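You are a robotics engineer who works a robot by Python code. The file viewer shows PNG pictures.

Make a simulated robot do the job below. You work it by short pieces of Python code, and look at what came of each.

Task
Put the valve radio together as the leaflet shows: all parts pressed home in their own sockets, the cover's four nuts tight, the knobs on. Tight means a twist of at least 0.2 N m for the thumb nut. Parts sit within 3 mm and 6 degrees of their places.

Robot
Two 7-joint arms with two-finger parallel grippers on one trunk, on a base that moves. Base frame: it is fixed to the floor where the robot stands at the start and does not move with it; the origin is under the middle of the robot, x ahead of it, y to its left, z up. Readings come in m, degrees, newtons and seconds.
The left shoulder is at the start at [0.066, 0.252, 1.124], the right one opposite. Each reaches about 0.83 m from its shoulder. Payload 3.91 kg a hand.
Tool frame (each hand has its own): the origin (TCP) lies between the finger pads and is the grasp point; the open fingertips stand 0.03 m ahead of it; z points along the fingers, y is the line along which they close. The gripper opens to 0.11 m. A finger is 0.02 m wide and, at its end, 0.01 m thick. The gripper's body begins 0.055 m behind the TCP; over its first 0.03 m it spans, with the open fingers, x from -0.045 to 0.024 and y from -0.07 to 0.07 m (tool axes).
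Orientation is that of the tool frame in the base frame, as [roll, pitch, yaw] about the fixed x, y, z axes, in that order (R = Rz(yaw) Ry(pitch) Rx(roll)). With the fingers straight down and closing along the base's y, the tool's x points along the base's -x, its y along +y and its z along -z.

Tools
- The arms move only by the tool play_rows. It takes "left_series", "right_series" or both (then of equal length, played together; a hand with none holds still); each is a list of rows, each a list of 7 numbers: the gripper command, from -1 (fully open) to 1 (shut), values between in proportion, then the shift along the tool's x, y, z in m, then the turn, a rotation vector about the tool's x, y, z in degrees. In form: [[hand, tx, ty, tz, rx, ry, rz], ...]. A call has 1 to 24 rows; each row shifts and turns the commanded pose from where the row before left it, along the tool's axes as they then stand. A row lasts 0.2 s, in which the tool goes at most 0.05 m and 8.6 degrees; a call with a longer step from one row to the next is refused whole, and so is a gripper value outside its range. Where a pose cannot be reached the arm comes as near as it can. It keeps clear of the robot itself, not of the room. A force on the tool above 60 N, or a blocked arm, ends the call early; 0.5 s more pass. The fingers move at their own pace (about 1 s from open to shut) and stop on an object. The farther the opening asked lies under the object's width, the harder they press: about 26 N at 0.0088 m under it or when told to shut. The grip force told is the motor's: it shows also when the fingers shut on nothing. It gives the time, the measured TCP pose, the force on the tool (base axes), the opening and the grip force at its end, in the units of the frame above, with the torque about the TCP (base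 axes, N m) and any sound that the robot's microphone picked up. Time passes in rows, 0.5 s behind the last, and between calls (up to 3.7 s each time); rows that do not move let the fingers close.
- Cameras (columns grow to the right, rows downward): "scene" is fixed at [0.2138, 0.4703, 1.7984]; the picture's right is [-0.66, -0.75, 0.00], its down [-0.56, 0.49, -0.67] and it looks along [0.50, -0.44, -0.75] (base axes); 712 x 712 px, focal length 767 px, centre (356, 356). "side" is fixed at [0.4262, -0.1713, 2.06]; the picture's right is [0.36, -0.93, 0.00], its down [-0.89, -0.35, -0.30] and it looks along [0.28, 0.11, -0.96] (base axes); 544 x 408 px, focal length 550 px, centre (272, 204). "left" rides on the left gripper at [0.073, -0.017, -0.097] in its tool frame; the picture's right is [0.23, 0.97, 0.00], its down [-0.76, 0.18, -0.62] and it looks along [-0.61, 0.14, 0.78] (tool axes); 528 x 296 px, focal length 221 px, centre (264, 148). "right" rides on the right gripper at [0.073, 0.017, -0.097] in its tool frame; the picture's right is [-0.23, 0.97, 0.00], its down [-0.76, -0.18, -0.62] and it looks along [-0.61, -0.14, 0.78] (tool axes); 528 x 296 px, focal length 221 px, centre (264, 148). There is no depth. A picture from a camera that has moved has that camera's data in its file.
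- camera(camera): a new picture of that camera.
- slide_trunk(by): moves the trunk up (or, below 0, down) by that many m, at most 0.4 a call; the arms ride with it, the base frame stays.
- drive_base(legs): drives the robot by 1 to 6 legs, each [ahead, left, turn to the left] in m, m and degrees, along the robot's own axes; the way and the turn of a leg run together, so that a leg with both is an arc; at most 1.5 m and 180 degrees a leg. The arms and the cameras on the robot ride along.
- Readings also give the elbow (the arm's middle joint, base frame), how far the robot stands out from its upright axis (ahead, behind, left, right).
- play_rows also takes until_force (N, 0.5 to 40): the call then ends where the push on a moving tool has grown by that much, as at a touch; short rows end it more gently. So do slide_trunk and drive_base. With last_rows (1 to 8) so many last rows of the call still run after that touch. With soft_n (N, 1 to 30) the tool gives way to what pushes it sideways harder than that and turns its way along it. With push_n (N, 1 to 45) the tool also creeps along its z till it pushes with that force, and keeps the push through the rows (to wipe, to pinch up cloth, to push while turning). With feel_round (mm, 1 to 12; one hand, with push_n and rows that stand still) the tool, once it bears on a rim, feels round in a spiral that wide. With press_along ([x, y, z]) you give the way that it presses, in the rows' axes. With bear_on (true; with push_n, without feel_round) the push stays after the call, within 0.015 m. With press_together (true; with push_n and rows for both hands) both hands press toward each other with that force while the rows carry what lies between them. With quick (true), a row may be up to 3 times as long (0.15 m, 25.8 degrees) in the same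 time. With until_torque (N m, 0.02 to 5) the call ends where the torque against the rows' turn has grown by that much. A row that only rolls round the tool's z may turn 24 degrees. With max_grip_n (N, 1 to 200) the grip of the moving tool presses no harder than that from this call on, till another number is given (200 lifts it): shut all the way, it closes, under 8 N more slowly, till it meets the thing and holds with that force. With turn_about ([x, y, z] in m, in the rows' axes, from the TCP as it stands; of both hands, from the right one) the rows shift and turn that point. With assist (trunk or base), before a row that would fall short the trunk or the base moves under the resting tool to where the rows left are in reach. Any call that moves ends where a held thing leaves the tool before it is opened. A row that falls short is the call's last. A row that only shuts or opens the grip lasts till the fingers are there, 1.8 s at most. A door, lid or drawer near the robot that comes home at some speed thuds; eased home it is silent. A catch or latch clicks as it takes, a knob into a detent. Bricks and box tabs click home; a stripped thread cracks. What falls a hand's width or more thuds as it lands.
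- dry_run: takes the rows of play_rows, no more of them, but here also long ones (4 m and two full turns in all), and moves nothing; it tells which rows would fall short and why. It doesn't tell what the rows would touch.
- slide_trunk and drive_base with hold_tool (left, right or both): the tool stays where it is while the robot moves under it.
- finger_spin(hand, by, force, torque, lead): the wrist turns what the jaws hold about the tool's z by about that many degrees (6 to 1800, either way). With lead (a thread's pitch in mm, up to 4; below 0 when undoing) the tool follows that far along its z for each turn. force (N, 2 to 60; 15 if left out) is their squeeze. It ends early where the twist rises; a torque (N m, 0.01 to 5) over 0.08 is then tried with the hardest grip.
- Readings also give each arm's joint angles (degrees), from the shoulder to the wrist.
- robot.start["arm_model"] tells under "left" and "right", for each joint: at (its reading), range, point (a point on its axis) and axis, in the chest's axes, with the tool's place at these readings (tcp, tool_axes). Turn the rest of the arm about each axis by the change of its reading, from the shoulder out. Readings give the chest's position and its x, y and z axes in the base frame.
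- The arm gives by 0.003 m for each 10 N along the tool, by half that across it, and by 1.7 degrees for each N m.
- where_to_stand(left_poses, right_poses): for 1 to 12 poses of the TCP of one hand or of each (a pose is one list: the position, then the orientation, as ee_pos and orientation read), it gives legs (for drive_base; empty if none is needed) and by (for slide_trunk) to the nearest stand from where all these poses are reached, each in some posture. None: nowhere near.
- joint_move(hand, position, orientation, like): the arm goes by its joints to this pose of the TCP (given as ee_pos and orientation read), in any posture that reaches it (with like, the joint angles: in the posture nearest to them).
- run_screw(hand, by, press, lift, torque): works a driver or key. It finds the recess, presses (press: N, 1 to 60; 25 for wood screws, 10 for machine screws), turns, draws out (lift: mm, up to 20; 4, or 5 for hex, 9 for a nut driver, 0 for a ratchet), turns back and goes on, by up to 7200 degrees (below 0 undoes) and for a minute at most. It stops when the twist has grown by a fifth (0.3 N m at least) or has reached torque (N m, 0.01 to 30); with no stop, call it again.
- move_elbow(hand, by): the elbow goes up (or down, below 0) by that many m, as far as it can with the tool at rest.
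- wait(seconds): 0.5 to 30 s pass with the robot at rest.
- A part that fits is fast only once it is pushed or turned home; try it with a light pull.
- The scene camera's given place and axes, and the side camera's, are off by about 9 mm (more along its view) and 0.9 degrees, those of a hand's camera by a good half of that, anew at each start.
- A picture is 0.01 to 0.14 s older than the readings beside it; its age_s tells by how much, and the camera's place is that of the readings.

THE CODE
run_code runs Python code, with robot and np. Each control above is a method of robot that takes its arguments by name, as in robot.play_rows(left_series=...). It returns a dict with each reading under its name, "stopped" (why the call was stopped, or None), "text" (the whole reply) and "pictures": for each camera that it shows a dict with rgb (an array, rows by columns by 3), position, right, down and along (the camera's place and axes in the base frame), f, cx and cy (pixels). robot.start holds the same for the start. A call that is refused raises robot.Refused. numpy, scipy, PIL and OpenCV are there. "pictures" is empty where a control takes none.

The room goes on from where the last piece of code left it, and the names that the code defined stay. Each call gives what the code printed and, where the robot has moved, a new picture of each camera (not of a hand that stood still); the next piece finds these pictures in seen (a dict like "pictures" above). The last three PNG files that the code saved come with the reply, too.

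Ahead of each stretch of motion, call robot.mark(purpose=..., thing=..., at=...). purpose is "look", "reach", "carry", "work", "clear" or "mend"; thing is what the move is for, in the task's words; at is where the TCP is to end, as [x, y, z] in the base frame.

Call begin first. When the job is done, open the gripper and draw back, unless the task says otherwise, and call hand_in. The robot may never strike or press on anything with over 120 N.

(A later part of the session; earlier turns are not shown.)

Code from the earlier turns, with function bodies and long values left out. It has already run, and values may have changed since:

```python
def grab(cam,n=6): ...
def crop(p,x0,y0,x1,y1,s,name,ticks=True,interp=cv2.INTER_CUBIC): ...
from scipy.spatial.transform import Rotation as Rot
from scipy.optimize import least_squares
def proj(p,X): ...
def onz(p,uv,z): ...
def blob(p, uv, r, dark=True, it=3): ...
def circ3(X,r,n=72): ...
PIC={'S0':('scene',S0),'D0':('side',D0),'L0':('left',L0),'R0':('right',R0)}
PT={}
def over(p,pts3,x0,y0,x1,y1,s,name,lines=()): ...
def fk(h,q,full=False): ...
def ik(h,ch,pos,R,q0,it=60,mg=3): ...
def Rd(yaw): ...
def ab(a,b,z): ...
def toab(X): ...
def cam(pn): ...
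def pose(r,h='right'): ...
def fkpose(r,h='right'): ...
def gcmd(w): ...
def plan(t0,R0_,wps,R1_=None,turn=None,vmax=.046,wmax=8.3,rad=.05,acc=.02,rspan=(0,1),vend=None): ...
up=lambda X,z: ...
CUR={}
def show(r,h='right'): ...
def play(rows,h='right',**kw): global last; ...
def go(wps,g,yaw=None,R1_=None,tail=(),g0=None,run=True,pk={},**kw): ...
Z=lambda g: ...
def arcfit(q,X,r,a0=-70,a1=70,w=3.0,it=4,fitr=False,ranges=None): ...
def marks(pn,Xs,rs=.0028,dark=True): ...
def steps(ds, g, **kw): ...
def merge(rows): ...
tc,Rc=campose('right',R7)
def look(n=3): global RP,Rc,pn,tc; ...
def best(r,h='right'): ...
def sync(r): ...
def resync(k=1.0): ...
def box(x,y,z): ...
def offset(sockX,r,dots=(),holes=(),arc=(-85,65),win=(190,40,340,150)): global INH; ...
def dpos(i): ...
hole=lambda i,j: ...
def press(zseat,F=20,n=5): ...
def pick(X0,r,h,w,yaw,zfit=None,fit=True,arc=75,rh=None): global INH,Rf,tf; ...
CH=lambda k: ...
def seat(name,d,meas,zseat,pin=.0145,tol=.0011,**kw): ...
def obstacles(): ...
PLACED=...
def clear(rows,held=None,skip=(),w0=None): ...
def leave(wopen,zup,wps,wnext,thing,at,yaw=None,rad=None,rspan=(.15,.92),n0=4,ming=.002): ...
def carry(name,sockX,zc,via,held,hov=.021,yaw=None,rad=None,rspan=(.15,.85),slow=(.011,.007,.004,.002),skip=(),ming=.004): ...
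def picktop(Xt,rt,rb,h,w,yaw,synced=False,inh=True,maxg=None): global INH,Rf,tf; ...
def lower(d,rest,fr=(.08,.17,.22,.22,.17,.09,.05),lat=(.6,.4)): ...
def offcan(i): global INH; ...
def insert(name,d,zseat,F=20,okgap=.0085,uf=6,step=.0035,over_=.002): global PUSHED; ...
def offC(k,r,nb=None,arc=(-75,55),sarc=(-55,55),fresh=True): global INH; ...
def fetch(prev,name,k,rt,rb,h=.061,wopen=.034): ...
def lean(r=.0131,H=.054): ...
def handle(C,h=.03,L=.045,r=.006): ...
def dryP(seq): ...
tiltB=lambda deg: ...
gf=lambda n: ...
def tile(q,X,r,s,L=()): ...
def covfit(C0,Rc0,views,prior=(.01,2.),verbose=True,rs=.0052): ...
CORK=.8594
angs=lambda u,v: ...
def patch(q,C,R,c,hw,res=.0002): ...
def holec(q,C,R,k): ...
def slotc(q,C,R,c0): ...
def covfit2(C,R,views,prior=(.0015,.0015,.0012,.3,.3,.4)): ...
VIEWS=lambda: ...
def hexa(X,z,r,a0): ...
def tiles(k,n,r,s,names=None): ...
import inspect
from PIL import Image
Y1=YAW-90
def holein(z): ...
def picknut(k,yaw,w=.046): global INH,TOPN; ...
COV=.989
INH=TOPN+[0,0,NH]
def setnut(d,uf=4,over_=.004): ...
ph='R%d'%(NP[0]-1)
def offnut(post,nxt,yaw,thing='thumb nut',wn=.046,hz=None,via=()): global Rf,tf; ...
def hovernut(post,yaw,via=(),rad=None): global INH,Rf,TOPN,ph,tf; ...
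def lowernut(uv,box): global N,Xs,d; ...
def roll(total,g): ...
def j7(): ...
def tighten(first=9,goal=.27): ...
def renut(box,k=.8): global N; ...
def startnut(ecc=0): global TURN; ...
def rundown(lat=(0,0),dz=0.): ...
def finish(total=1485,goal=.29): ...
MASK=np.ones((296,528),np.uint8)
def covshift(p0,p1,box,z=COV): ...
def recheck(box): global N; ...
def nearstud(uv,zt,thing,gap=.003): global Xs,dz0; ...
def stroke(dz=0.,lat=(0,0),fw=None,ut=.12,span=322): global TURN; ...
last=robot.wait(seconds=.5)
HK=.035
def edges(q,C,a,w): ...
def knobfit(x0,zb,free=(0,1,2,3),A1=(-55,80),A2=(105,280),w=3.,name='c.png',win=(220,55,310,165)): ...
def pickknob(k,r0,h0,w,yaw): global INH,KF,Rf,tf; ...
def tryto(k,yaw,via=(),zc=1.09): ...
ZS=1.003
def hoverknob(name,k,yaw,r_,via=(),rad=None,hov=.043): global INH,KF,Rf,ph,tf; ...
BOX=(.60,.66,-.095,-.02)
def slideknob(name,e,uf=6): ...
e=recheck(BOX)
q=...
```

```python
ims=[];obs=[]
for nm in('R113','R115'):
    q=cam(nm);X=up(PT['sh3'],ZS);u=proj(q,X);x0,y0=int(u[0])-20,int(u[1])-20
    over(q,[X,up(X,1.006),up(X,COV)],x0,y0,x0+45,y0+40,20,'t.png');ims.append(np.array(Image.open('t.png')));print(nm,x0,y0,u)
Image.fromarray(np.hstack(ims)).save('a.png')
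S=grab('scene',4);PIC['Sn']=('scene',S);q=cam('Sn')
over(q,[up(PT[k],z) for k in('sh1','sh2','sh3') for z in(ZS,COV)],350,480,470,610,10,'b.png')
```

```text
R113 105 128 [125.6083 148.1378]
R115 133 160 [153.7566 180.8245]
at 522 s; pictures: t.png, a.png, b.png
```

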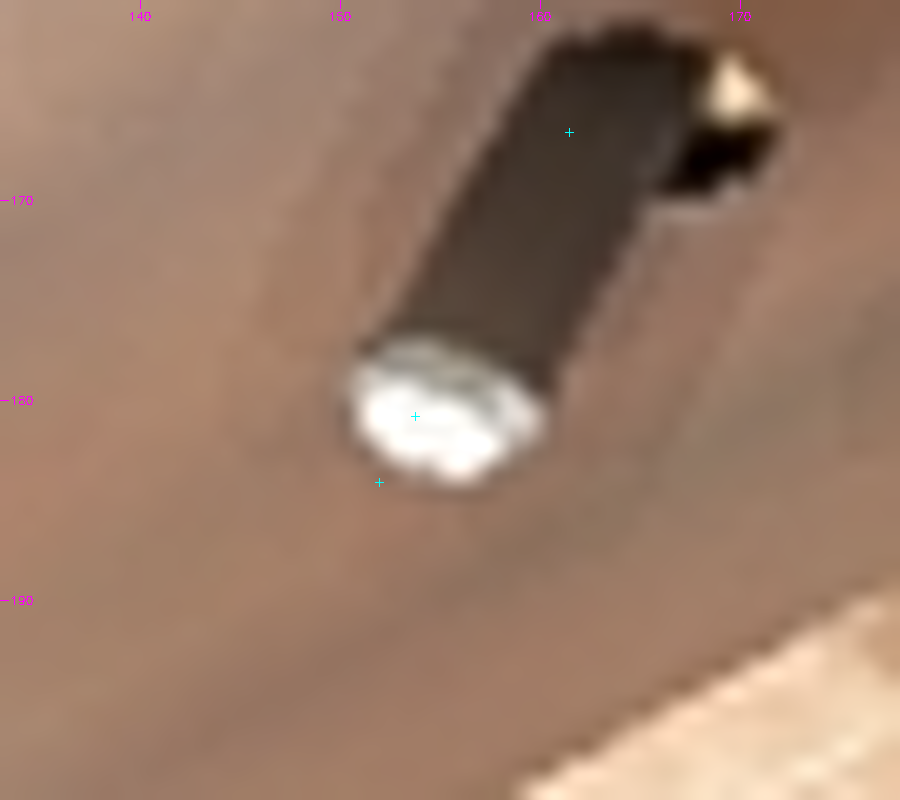

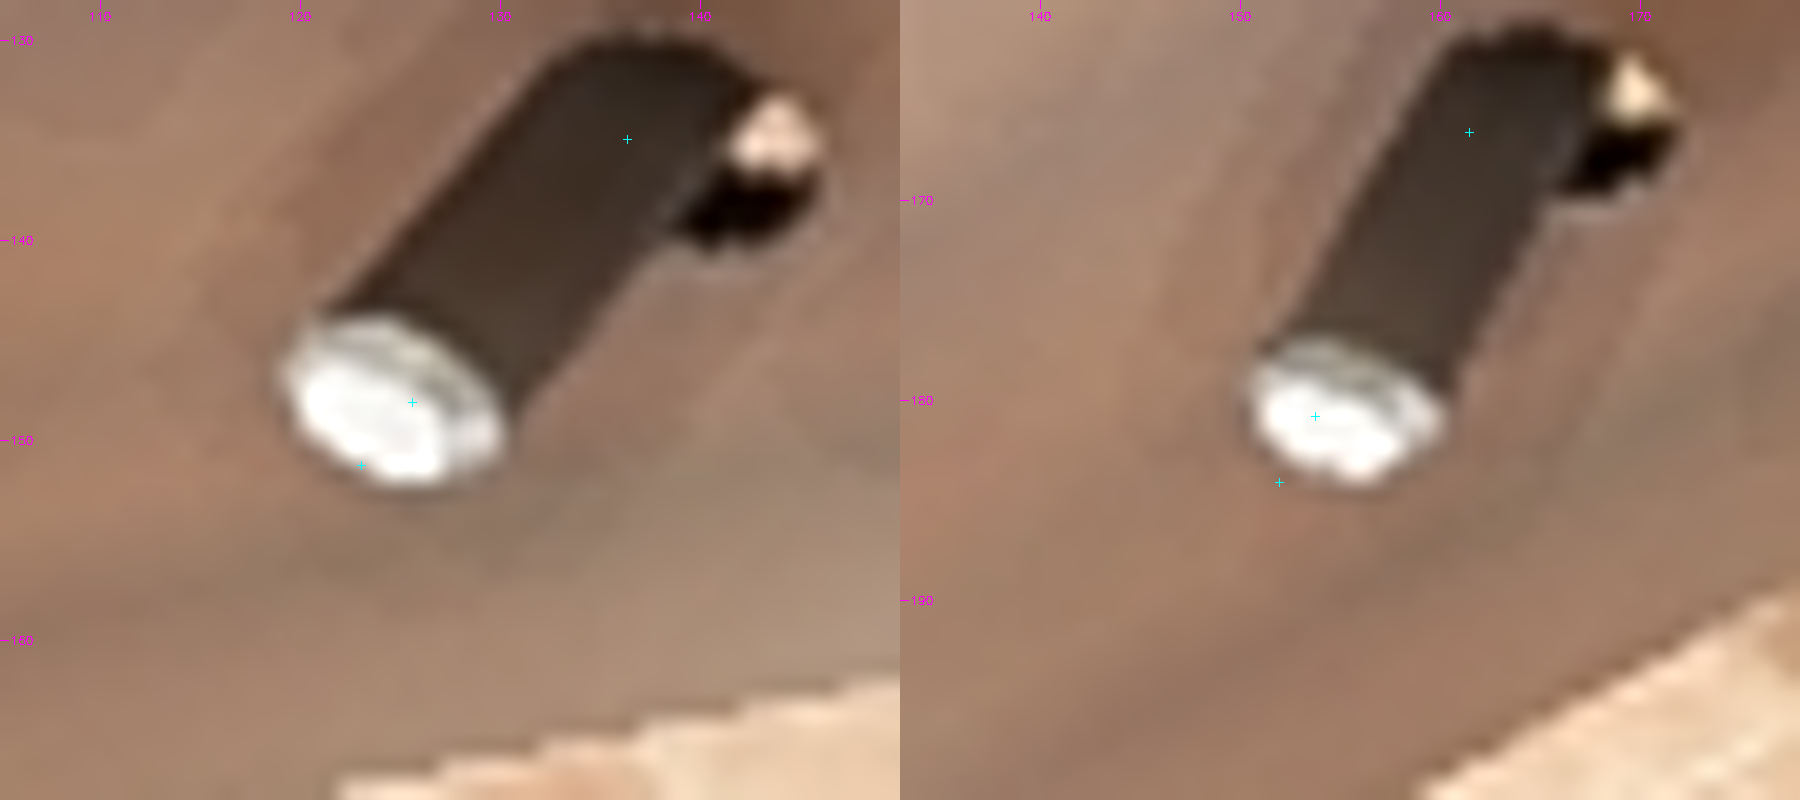

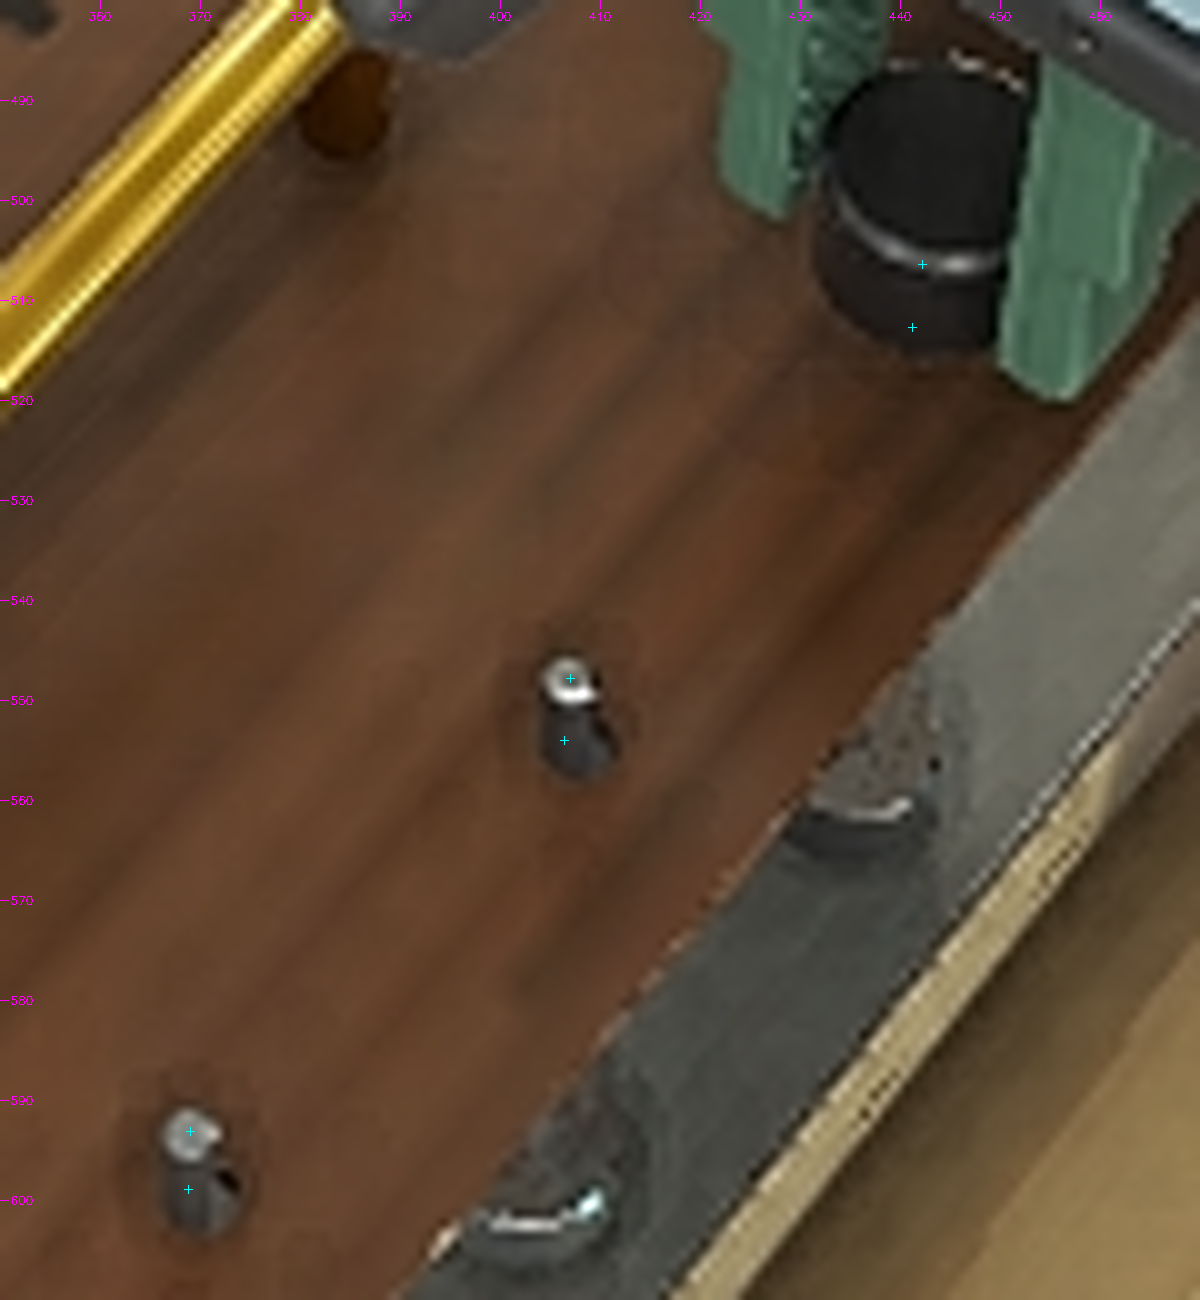

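```python
def tri2(obs):
    M=np.zeros((3,3));v=np.zeros(3)
    for nm,uv in obs:
        q=cam(nm);d=onz(q,np.array(uv,float),1.0)-q['position'];d/=np.linalg.norm(d);P=np.eye(3)-np.outer(d,d);M+=P;v+=P@q['position']
    return np.linalg.solve(M,v)
O={'R113':(123.6,149.25),'R115':(154.4,181.6),'R120':(267.08,92.9)}
for ks in(('R113','R120'),('R115','R120'),tuple(O)): print(ks,toab(tri2([(k,O[k]) for k in ks])))
# the knob's top in the scene picture
q=cam('Sn');t,Rf=look()
for h in(.019,.021):
    X=t+Rf@(INH-[0,0,h]);print(h,proj(q,X))
over(q,[],420,470,470,530,18,'a.png',[circ3(t+Rf@(INH-[0,0,.019]),.0125),circ3(t+Rf@INH,.0147)])
print(toab(pose(last)[0]),toab(fkpose(last)[0]),toab(tc))
```

```text
('R113', 'R120') [ 0.5166 -0.0279  1.005 ]
('R115', 'R120') [ 0.5161 -0.0285  1.0039]
('R113', 'R115', 'R120') [ 0.5161 -0.0282  1.0044]
0.019 [444.8137 495.0596]
0.021 [444.9588 494.1063]
[ 0.5154 -0.0304  1.039 ] [ 0.5151 -0.0295  1.0391] [ 0.5159 -0.0292  1.0385]
at 522 s; pictures: a.png
```

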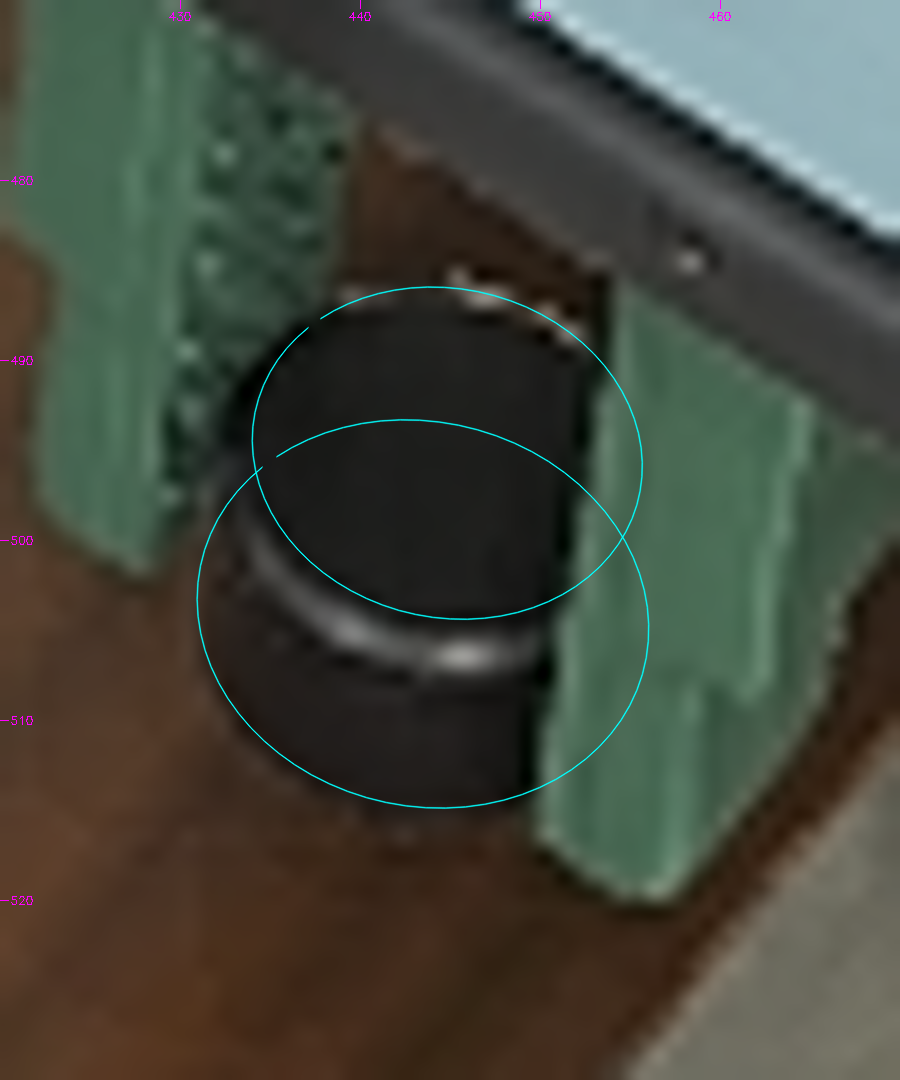

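```python
ZS=1.0052;Xs=onz(cam(ph),np.array([267.08,92.9]),ZS+dz0);e=recheck(BOX)
robot.mark(purpose='work',thing='black knob',at=[float(x) for x in up(CUR['t']+e,COV+.002+INH[2])])
ex=e*[.9,.9,0]
r=steps([ex*.6+[0,0,.0006],ex*.4+[0,0,0],[0,0,-.0015]]+[[0,0,-.0032]]*5,1,until_force=6)
t,_=look();print('knob bottom over cover mm',(t[2]-INH[2]-COV)*1e3);e=recheck(BOX)
```

```text
shift [ 0.5198 -0.1107  0.4388] yaw 0.06 n 12625 rms 0.029 0.193
part-stud mm [-0.5115 -1.7311  0.698 ]
t 524.9 stop: stopped in row 8 (right hand): the force on the tool changed by as much as was asked; the commanded pose now lies on the row's line, as far along as the tool got | ab [ 0.5161 -0.0279  1.0243] yaw -80.2 tilt [-0.11  0.1 ] F [-0.1, -1.2, 1.2] M [0.0, -0.02, 0.0] w 0.0284 gf 25.8
   q [-45.6, 139.1, 86.9, 122.7, -75.0, 89.9, 40.4] elb [0.7313, -0.159, 1.2086] chest [0.2039, -0.1644, 1.1392]
   >> right joints allow a turn about the tool's z of: [140.0, -210.0]
   >> heard: snap
   >> stopped in row 8 (right hand): the force on the tool changed by as much as was asked; the commanded pose now lies on the row's line, as far along as the tool got
knob bottom over cover mm 2.1761274601133085
shift [ 0.5399 -0.1345  0.3041] yaw -0.02 n 12208 rms 0.039 0.189
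part-stud mm [  0.1583  -0.1035 -13.4301]
at 525 s; pictures: scene, right, side
```

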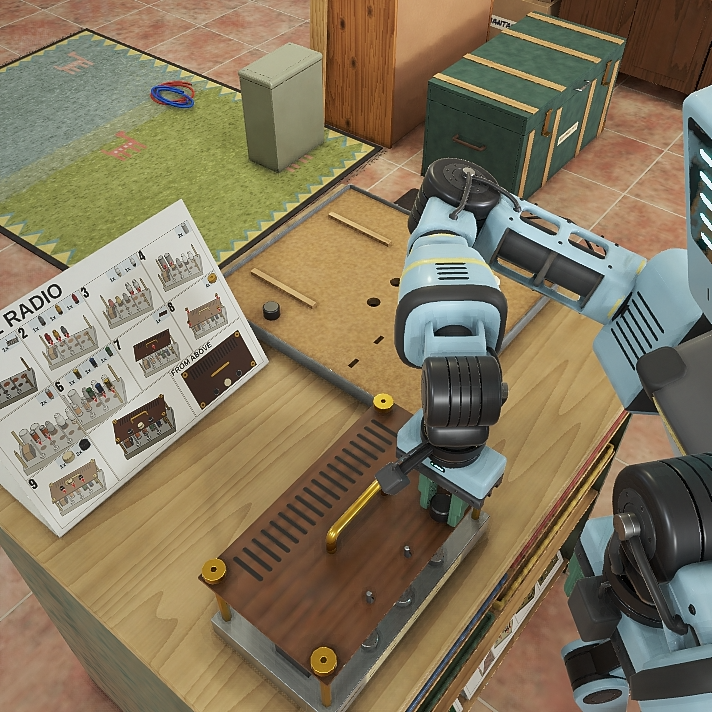

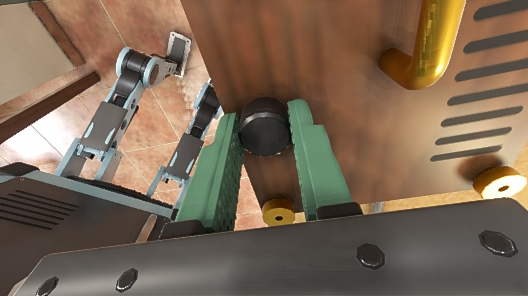

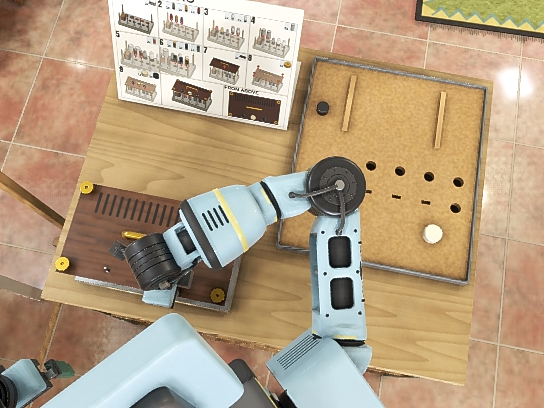

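```python
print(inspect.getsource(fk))
AM=robot.start['arm_model']['right']
def chain(q):
    R=np.eye(3);t=np.zeros(3);pts=[]
    for i in range(7):
        p=R@np.array(AM['point'][i])+t;ax=R@np.array(AM['axis'][i]);ax/=np.linalg.norm(ax);pts.append(p)
        Q=Rot.from_rotvec(ax*np.radians(q[i]-AM['at'][i])).as_matrix();R=Q@R;t=Q@(t-p)+p
    C=np.array(last['chest axes']).T;c=np.array(last['chest position'])
    tt,RR=fk('right',q)
    return np.array(pts)@C.T+c,c+C@tt,C@RR
q_now=np.array(last['right_joint angles']);P_,t_,R_=chain(q_now);print(P_[3],last['right_elbow'],toab(t_))
lo=np.array(AM['range'])[:,0]+3;hi=np.array(AM['range'])[:,1]-3
def ik(t,R,q0,w=.02):
    f=lambda q:np.r_[(chain(q)[1]-t)*1e3,np.degrees(Rot.from_matrix(R.T@chain(q)[2]).as_rotvec())*5,(q-q0)*w]
    return least_squares(f,np.clip(q0,lo+.1,hi-.1),bounds=(lo,hi)).x
qa=ik(up(t_,1.085),Rd(Y1),q_now);print('lifted',np.round(qa))
for z in(1.0,.94):
  for q0 in([109,128,-93,111,-90,85,-55],[70,125,-50,111,-80,80,-55]):
    qb=ik(up(PT['cream'],z),Rd(Y1),np.array(q0,float));print('goal',z,np.round(qb))
    for s in np.linspace(0,1,9):
        P_,t_,R_=chain(qa+(qb-qa)*s);print('   ',np.round(toab(t_),3),'elb',np.round(toab(P_[3]),3),'lean',round(np.degrees(np.arccos(-R_[2,2]))))
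```

```text
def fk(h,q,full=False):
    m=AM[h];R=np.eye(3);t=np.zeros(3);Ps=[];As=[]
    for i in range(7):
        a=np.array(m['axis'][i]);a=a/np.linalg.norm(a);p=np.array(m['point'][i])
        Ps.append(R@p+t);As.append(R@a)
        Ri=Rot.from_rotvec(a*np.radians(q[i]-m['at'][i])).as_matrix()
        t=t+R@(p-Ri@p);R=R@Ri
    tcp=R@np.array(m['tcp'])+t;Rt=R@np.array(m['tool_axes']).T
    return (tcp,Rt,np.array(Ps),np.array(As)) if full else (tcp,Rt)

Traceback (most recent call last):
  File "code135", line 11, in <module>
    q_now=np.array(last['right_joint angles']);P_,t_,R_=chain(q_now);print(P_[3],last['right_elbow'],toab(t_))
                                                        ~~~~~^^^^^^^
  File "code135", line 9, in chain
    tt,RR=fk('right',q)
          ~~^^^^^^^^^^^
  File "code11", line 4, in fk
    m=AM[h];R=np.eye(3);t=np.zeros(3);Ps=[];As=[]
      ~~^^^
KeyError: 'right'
at 525 s; pictures: none, as the robot has not moved
```

```python
AM=robot.start['arm_model']
def chain(q):
    C=np.array(last['chest axes']).T;c=np.array(last['chest position']);tt,RR,Ps,_=fk('right',q,True)
    return Ps@C.T+c,c+C@tt,C@RR
q_now=np.array(last['right_joint angles']);P_,t_,R_=chain(q_now);print(P_[3],last['right_elbow'],toab(t_))
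jlo=np.array(AM['right']['range'])[:,0]+3;jhi=np.array(AM['right']['range'])[:,1]-3
def ik2(t,R,q0,w=.02):
    f=lambda q:np.r_[(chain(q)[1]-t)*1e3,np.degrees(Rot.from_matrix(R.T@chain(q)[2]).as_rotvec())*5,(q-q0)*w]
    return least_squares(f,np.clip(q0,jlo+.1,jhi-.1),bounds=(jlo,jhi)).x
qa=ik2(up(t_,1.085),Rd(Y1),q_now);print('lifted',np.round(qa))
for z in(1.0,.94):
  for q0 in([109,128,-93,111,-90,85,-55],[70,125,-50,111,-80,80,-55]):
    qb=ik2(up(PT['cream'],z),Rd(Y1),np.array(q0,float));print('goal',z,np.round(qb))
    for s in np.linspace(0,1,9):
        P_,tt,R_=chain(qa+(qb-qa)*s);print('   ',np.round(toab(tt),3),'elb',np.round(toab(P_[3]),3),'lean',round(np.degrees(np.arccos(min(1,-R_[2,2])))))
```

```text
[ 0.7303 -0.1588  1.2078] [0.7313, -0.159, 1.2086] [ 0.5157 -0.0277  1.025 ]
lifted [-40. 140.  91. 119. -67.  95.  39.]
goal 1.0 [110. 127. -77. 108. -84.  95. -59.]
    [ 0.516 -0.028  1.085] elb [ 0.685 -0.283  1.235] lean 0
    [ 0.587 -0.053  1.103] elb [ 0.662 -0.323  1.299] lean 14
    [ 0.66  -0.105  1.139] elb [ 0.63  -0.377  1.344] lean 25
    [ 0.721 -0.184  1.178] elb [ 0.593 -0.44   1.366] lean 31
    [ 0.76  -0.283  1.203] elb [ 0.554 -0.506  1.364] lean 32
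    [ 0.776 -0.386  1.198] elb [ 0.519 -0.567  1.337] lean 29
    [ 0.774 -0.472  1.156] elb [ 0.492 -0.618  1.29 ] lean 21
    [ 0.764 -0.525  1.085] elb [ 0.476 -0.652  1.228] lean 11
    [ 0.751 -0.536  1.   ] elb [ 0.473 -0.667  1.159] lean 0
goal 1.0 [ 81. 133. -70. 108. -69.  75. -64.]
    [ 0.516 -0.028  1.085] elb [ 0.685 -0.283  1.235] lean 0
    [ 0.571 -0.047  1.082] elb [ 0.667 -0.312  1.287] lean 10
    [ 0.637 -0.085  1.092] elb [ 0.644 -0.351  1.328] lean 18
    [ 0.7   -0.144  1.111] elb [ 0.615 -0.399  1.356] lean 23
    [ 0.75  -0.224  1.129] elb [ 0.584 -0.452  1.369] lean 24
    [ 0.78  -0.315  1.134] elb [ 0.551 -0.507  1.365] lean 22
    [ 0.788 -0.407  1.115] elb [ 0.52  -0.56   1.345] lean 17
    [ 0.777 -0.485  1.07 ] elb [ 0.492 -0.606  1.309] lean 10
    [ 0.751 -0.536  1.   ] elb [ 0.47  -0.642  1.26 ] lean 0
goal 0.94 [111. 127. -88. 109. -87.  86. -59.]
    [ 0.516 -0.028  1.085] elb [ 0.685 -0.283  1.235] lean 0
    [ 0.589 -0.052  1.097] elb [ 0.662 -0.323  1.299] lean 14
    [ 0.668 -0.106  1.128] elb [ 0.63  -0.378  1.343] lean 25
    [ 0.734 -0.189  1.163] elb [ 0.593 -0.442  1.365] lean 31
    [ 0.776 -0.293  1.183] elb [ 0.554 -0.509  1.362] lean 32
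    [ 0.791 -0.4    1.169] elb [ 0.519 -0.57   1.334] lean 29
    [ 0.787 -0.487  1.117] elb [ 0.492 -0.621  1.285] lean 21
    [ 0.771 -0.535  1.035] elb [ 0.475 -0.654  1.221] lean 11
    [ 0.751 -0.536  0.94 ] elb [ 0.473 -0.668  1.15 ] lean 0
goal 0.94 [ 79. 130. -79. 109. -73.  65. -63.]
    [ 0.516 -0.028  1.085] elb [ 0.685 -0.283  1.235] lean 0
    [ 0.574 -0.046  1.075] elb [ 0.669 -0.313  1.285] lean 10
    [ 0.643 -0.086  1.078] elb [ 0.647 -0.354  1.324] lean 17
    [ 0.71  -0.148  1.09 ] elb [ 0.621 -0.402  1.35 ] lean 21
    [ 0.762 -0.23   1.1  ] elb [ 0.592 -0.455  1.361] lean 22
    [ 0.792 -0.324  1.095] elb [ 0.562 -0.509  1.355] lean 20
    [ 0.799 -0.415  1.068] elb [ 0.533 -0.561  1.334] lean 16
    [ 0.783 -0.49   1.014] elb [ 0.507 -0.605  1.299] lean 9
    [ 0.751 -0.536  0.94 ] elb [ 0.487 -0.639  1.252] lean 0
at 525 s; pictures: none, as the robot has not moved
```

```python
PLACED['k3']=(PT['sh3'],.0148,1.011)
t,_=look();CUR['t']=t
robot.mark(purpose='clear',thing='black knob',at=[float(x) for x in up(t,1.08)])
play([Z(gcmd(.04))])
r=go([up(t,1.08)],lambda n:np.linspace(gcmd(.04),gcmd(.062),n),pk=dict(acc=.02))
X=PT['cream'];robot.mark(purpose='reach',thing='cream knob',at=[float(x) for x in up(X,CORK+HK)])
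last=robot.joint_move(hand='right',position=[float(x) for x in up(X,.965)],orientation=[180,0,float(180+Y1)],like=[108,127,-84,109,-86,88,-59]);show(last)
tf,Rf=look();CUR['t']=tf;CUR['R']=Rd(Y1);CUR['yaw']=Y1;tf=resync(.5)
p=Rc.T@(up(X,CORK)-tc);KF,e=knobfit([p[0],p[1],.0205,.015],tf[2]-CORK,name='b.png',win=(220,35,310,140))
```

```text
t 525.5 stop: None | ab [ 0.5159 -0.0273  1.0238] yaw -80.2 tilt [-0.1   0.02] F [0.4, 0.0, 0.2] M [0.04, 0.01, -0.01] w 0.0406 gf 0.0
   q [-45.7, 139.2, 86.8, 122.6, -75.1, 89.8, 40.4] elb [0.7309, -0.1554, 1.2057] chest [0.2039, -0.1643, 1.1393]
   >> right joints allow a turn about the tool's z of: [140.0, -210.0]
t 526.5 stop: None | ab [ 0.5159 -0.0276  1.0791] yaw -80.1 tilt [ 0.22 -0.14] F [0.4, -0.1, 0.3] M [-0.02, -0.04, -0.04] w 0.0616 gf 0.1
   q [-39.9, 140.0, 90.1, 118.7, -67.4, 94.4, 38.5] elb [0.7233, -0.1616, 1.2324] chest [0.2042, -0.1637, 1.1382]
   >> right joints allow a turn about the tool's z of: [140.0, -210.0]
   rows 3 err mm [-0.4  0.2 -0.9]
t 532.7 stop: None | ab [ 0.7516 -0.5351  0.9652] yaw -80.0 tilt [ 0.09 -0.03] F [0.1, 0.0, -0.5] M [0.04, 0.02, 0.01] w 0.0616 gf 0.0
   q [102.3, 128.1, -80.7, 109.1, -82.1, 84.5, -59.8] elb [0.5756, -0.5749, 1.1817] chest [0.2042, -0.1637, 1.1382]
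fit mm [-0.1055  0.9184 19.8056 17.4291] err 0.16
at 533 s; pictures: scene, right, side, b.png
```

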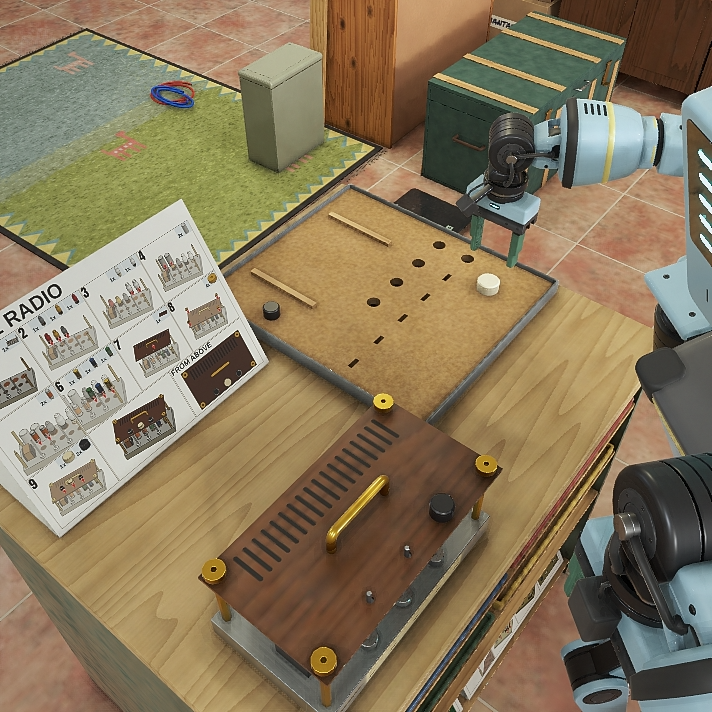

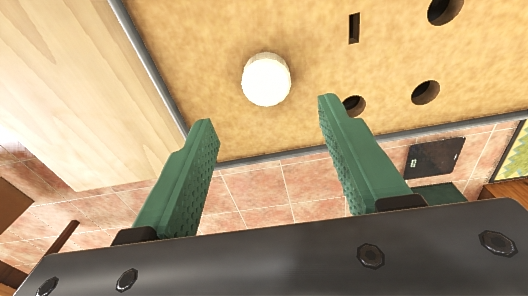

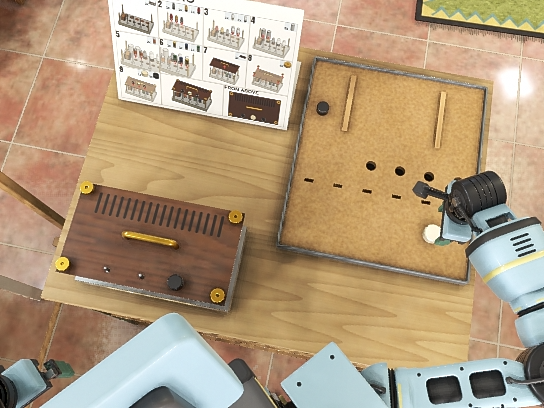

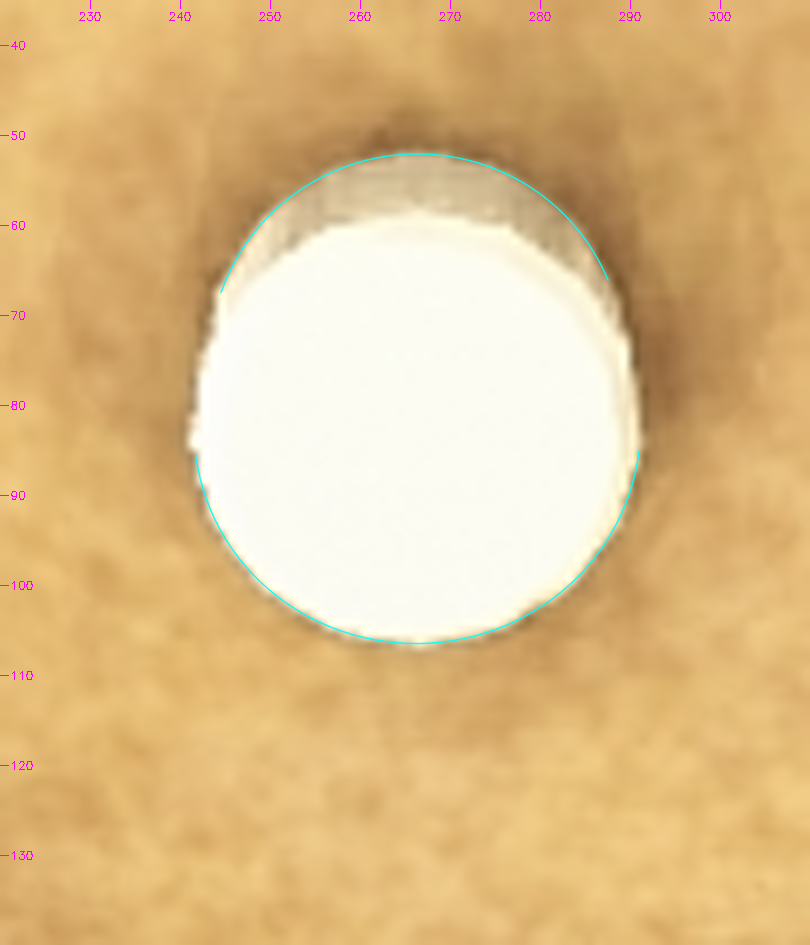

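```python
ok=pickknob('cream',.0198,.0174,.0616,Y1)
if ok:
    for via in ([],[ab(.72,-.2,0)]): tryto('sh2',Y1,via,1.09)
```

```text
fit mm [-0.1056  0.9185 19.8057 17.4287] err 0.16
knob at [ 0.752  -0.5361  0.8594] dev [ 0.8158 -0.3533 -0.001 ]
t 535.1 stop: None | ab [ 0.7515 -0.5357  0.8955] yaw -80.1 tilt [-0.1   0.06] F [-0.7, 0.7, -0.5] M [0.0, -0.01, -0.01] w 0.0382 gf 25.6
   q [104.4, 125.9, -93.7, 108.7, -87.3, 74.1, -58.9] elb [0.5883, -0.5713, 1.1664] chest [0.2046, -0.1646, 1.1404]
   >> right joints allow a turn about the tool's z of: [230.0, -110.0]
   rows 5 err mm [-0.5  0.4  1.1]
fit mm [-0.0354  0.1001 19.8057 17.4287] err 0.22
in hand [-0.0354  0.1001 35.374 ]
sh2 -80.15 21 every row is in reach
sh2 -80.15 22 every row is in reach
at 535 s; pictures: scene, right, side, b.png, c.png
```

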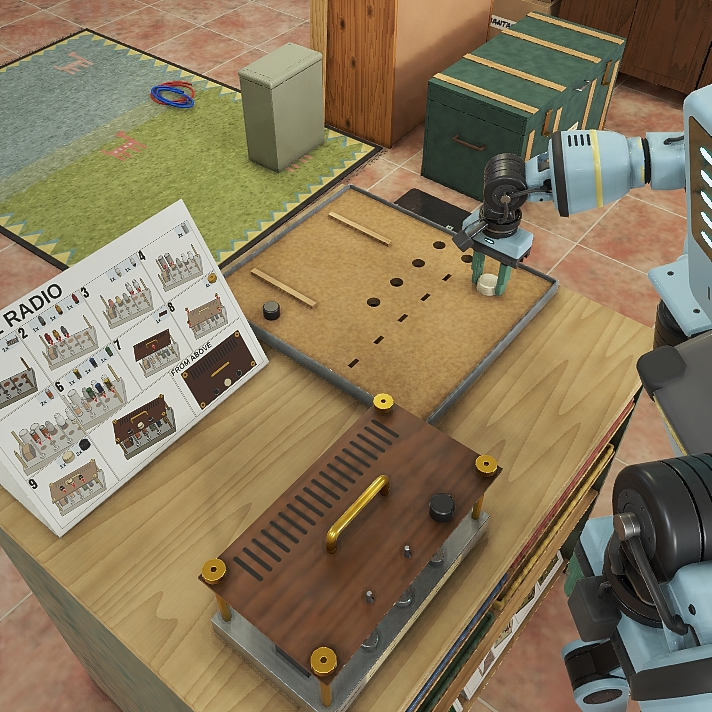

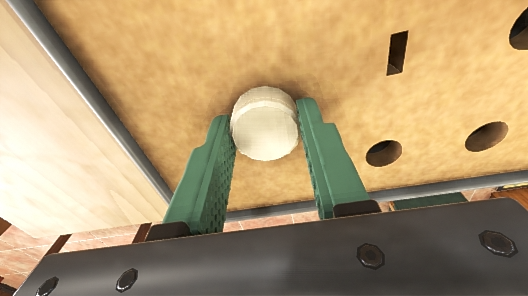

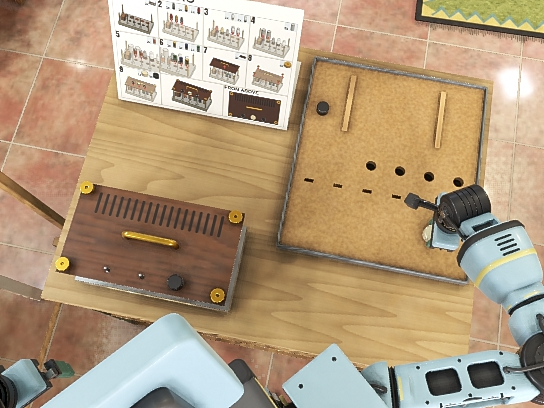

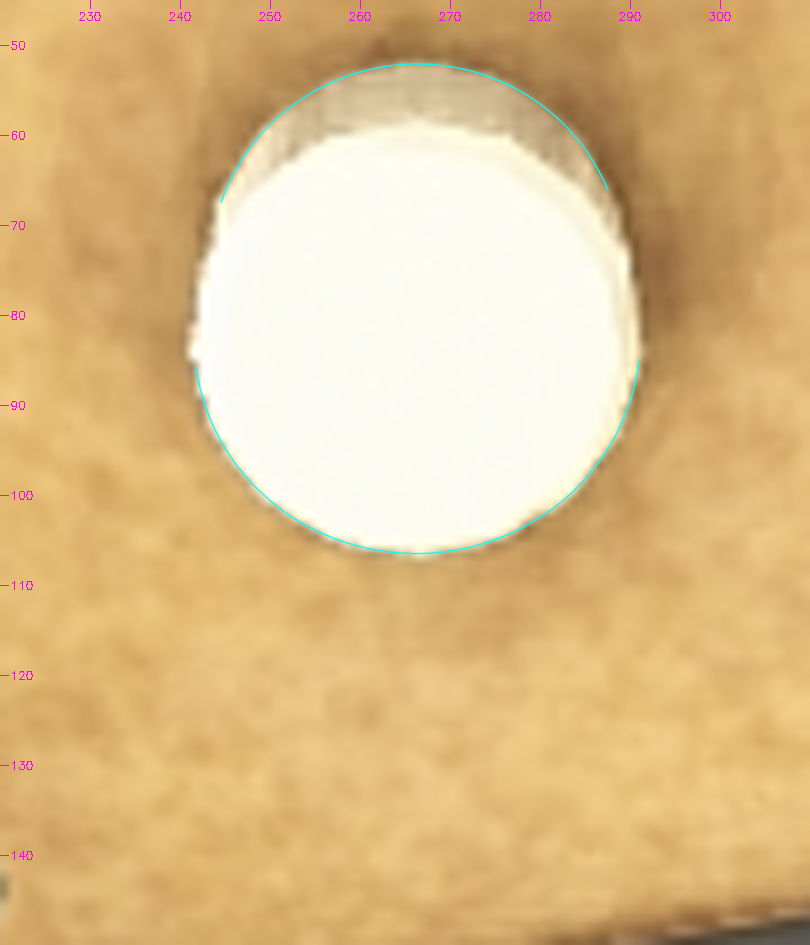

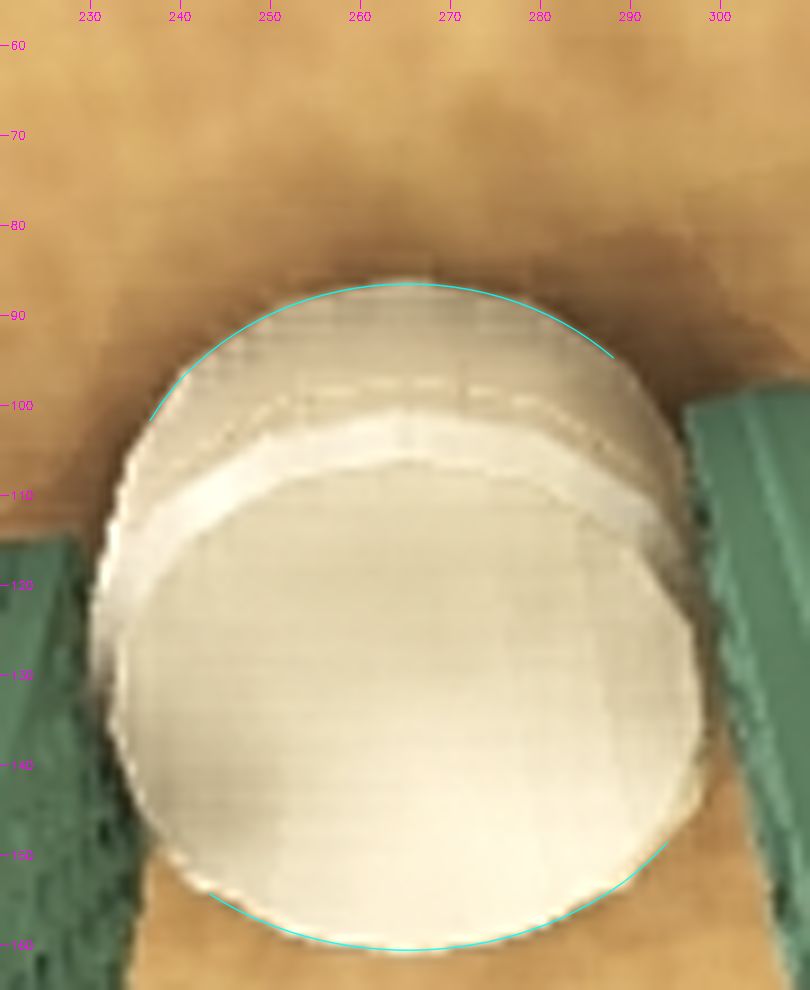

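```python
def simik(q0,ps,t0,R0):
    q=np.array(q0,float);C=np.array(last['chest axes']).T;c=np.array(last['chest position']);out=[];tp,Rp=t0,R0
    for t1,R1 in ps:
        rv=Rot.from_matrix(Rp.T@R1).as_rotvec()
        for s in(.5,1):
            tg=C.T@(tp+(t1-tp)*s-c);Rg=C.T@Rp@Rot.from_rotvec(rv*s).as_matrix()
            for it in range(4):
                t,R,Ps,As=fk('right',q,True);J=np.vstack([np.cross(As,t-Ps).T,As.T]);e=np.r_[tg-t,Rot.from_matrix(Rg@R.T).as_rotvec()]
                q=q+np.degrees(J.T@np.linalg.solve(J@J.T+1e-5*np.eye(6),e))
        tp,Rp=t1,R1;out.append(q.copy())
    return np.array(out)
# the earlier carry that changed the posture, as a check of this model
t0=ab(.758,-.4703,.8928);g=up(PT['postNR'],1.076)
ps=plan(t0,Rd(-44),[up(t0,1.085),up(g,1.085),g],Rd(92),turn=136,rad=[.1,.02],acc=.016,rspan=(.08,.92))
print('nutC',np.round(simik([109.5,119.7,-93,113.1,-90.1,78.9,-83.9],ps,t0,Rd(-44))[-1]))
t0=CUR['t'];g=up(PT['sh2'],1.085);qn=last['right_joint angles']
for nm,w,rad in(('direct',[up(t0,1.09),g],[.1]),('via',[up(t0,1.09),ab(.72,-.2,1.09),g],[.1,.1]),('low',[up(t0,.94),ab(.78,-.30,.96),ab(.70,-.17,1.085),g],[.035,.08,.08]),('low2',[up(t0,.94),ab(.74,-.33,.97),ab(.66,-.19,1.085),g],[.035,.08,.08])):
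    Q=simik(qn,plan(t0,CUR['R'],w,rad=rad,acc=.016),t0,CUR['R']);print(nm,np.round(Q[-1]),'j1 range',Q[:,0].min().round(),Q[:,0].max().round(),'j6 max',Q[:,5].max().round())
```

```text
nutC [ 118.   48.  -61.  135.  -68.  110. -122.]
direct [110.  22. -55. 105. -89. 123.  40.] j1 range 90.0 110.0 j6 max 125.0
via [110.  22. -55. 105. -89. 123.  40.] j1 range 91.0 110.0 j6 max 125.0
low [122.  27. -70. 105. -80. 110.  39.] j1 range 102.0 122.0 j6 max 114.0
low2 [120.  27. -69. 105. -81. 111.  39.] j1 range 102.0 120.0 j6 max 114.0
at 535 s; pictures: none, as the robot has not moved
```

```python
def knobto(name,k,mid,rad,r_,off,hov=.042,yaw=Y1):
    global tf,Rf,ph
    X=up(PT[k],ZS);goal=X-Rd(yaw)@INH;H=goal+off+[0,0,hov]
    wps=mid+[up(H,H[2]+.012)-np.r_[off[:2]*0,0],H+[0,0,.007]];pk=dict(rad=rad+[.012],acc=.016,rspan=(.1,.9));tail=[[1,0,0,s,0,0,0] for s in(.0045,.0025)]
    rows=go(wps,1,yaw=yaw,run=False,pk=pk,tail=tail);d=robot.dry_run(right_series=merge(rows))['text']
    if not d.startswith('every'): print(d);return
    if clear(rows,(r_,INH[2]),(k,))<.006: print('too near');return
    robot.mark(purpose='carry',thing=name,at=[float(x) for x in up(goal,COV+.002+INH[2])])
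    r=go(wps,1,yaw=yaw,pk=pk,tail=tail)
    if r['stopped']: return
    CUR['t']=CUR['t']-[0,0,.007]
    tf,Rf=look();ph=pn;print(toab(tf),toab(tf-tc)*1e3)
    knobfit(KF,INH[2],free=(0,1),A1=(-45,55),A2=(135,235),w=1.5)
    u=proj(cam(pn),X);print('expected px',u);x0,y0=int(u[0])-20,int(u[1])-22;print('crop origin',x0,y0)
    crop(RP,x0,y0,x0+40,y0+40,24,'b.png')
for k in('sh1','sh2','sh3'): PT[k]=up(PT[k],ZS)
t0=CUR['t'].copy()
knobto('cream knob','sh2',[up(t0,.935),ab(.765,-.265,.94),ab(.70,-.18,1.092)],[.03,.06,.07],.02,ab(0,-.009,0),hov=.040)
```

```text
gaps mm [(('hdl0', 'part'), 30), (('hdl1', 'part'), 32), (('hdl0', 'f1'), 35), (('hdl1', 'f1'), 35)]
t 539.7 stop: None | ab [0.5158 0.0336 1.0812] yaw -80.1 tilt [-0.11  0.07] F [0.4, 0.4, -0.9] M [-0.01, 0.0, -0.01] w 0.0382 gf 26.2
   q [133.8, 30.5, -83.1, 106.4, -72.6, 100.2, 37.1] elb [0.7026, -0.1029, 1.2062] chest [0.2061, -0.163, 1.133]
   >> right joints allow a turn about the tool's z of: [140.0, -210.0]
   rows 21 err mm [ 0.2  0.5 -6.4]
[0.5151 0.0334 1.081 ] [1.0234 0.1986 0.2373]
fit mm [ 0.1178  0.1921 19.8057 17.4287] err 0.25
expected px [264.2706  79.0279]
crop origin 244 57
at 540 s; pictures: scene, right, side, c.png, b.png
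```

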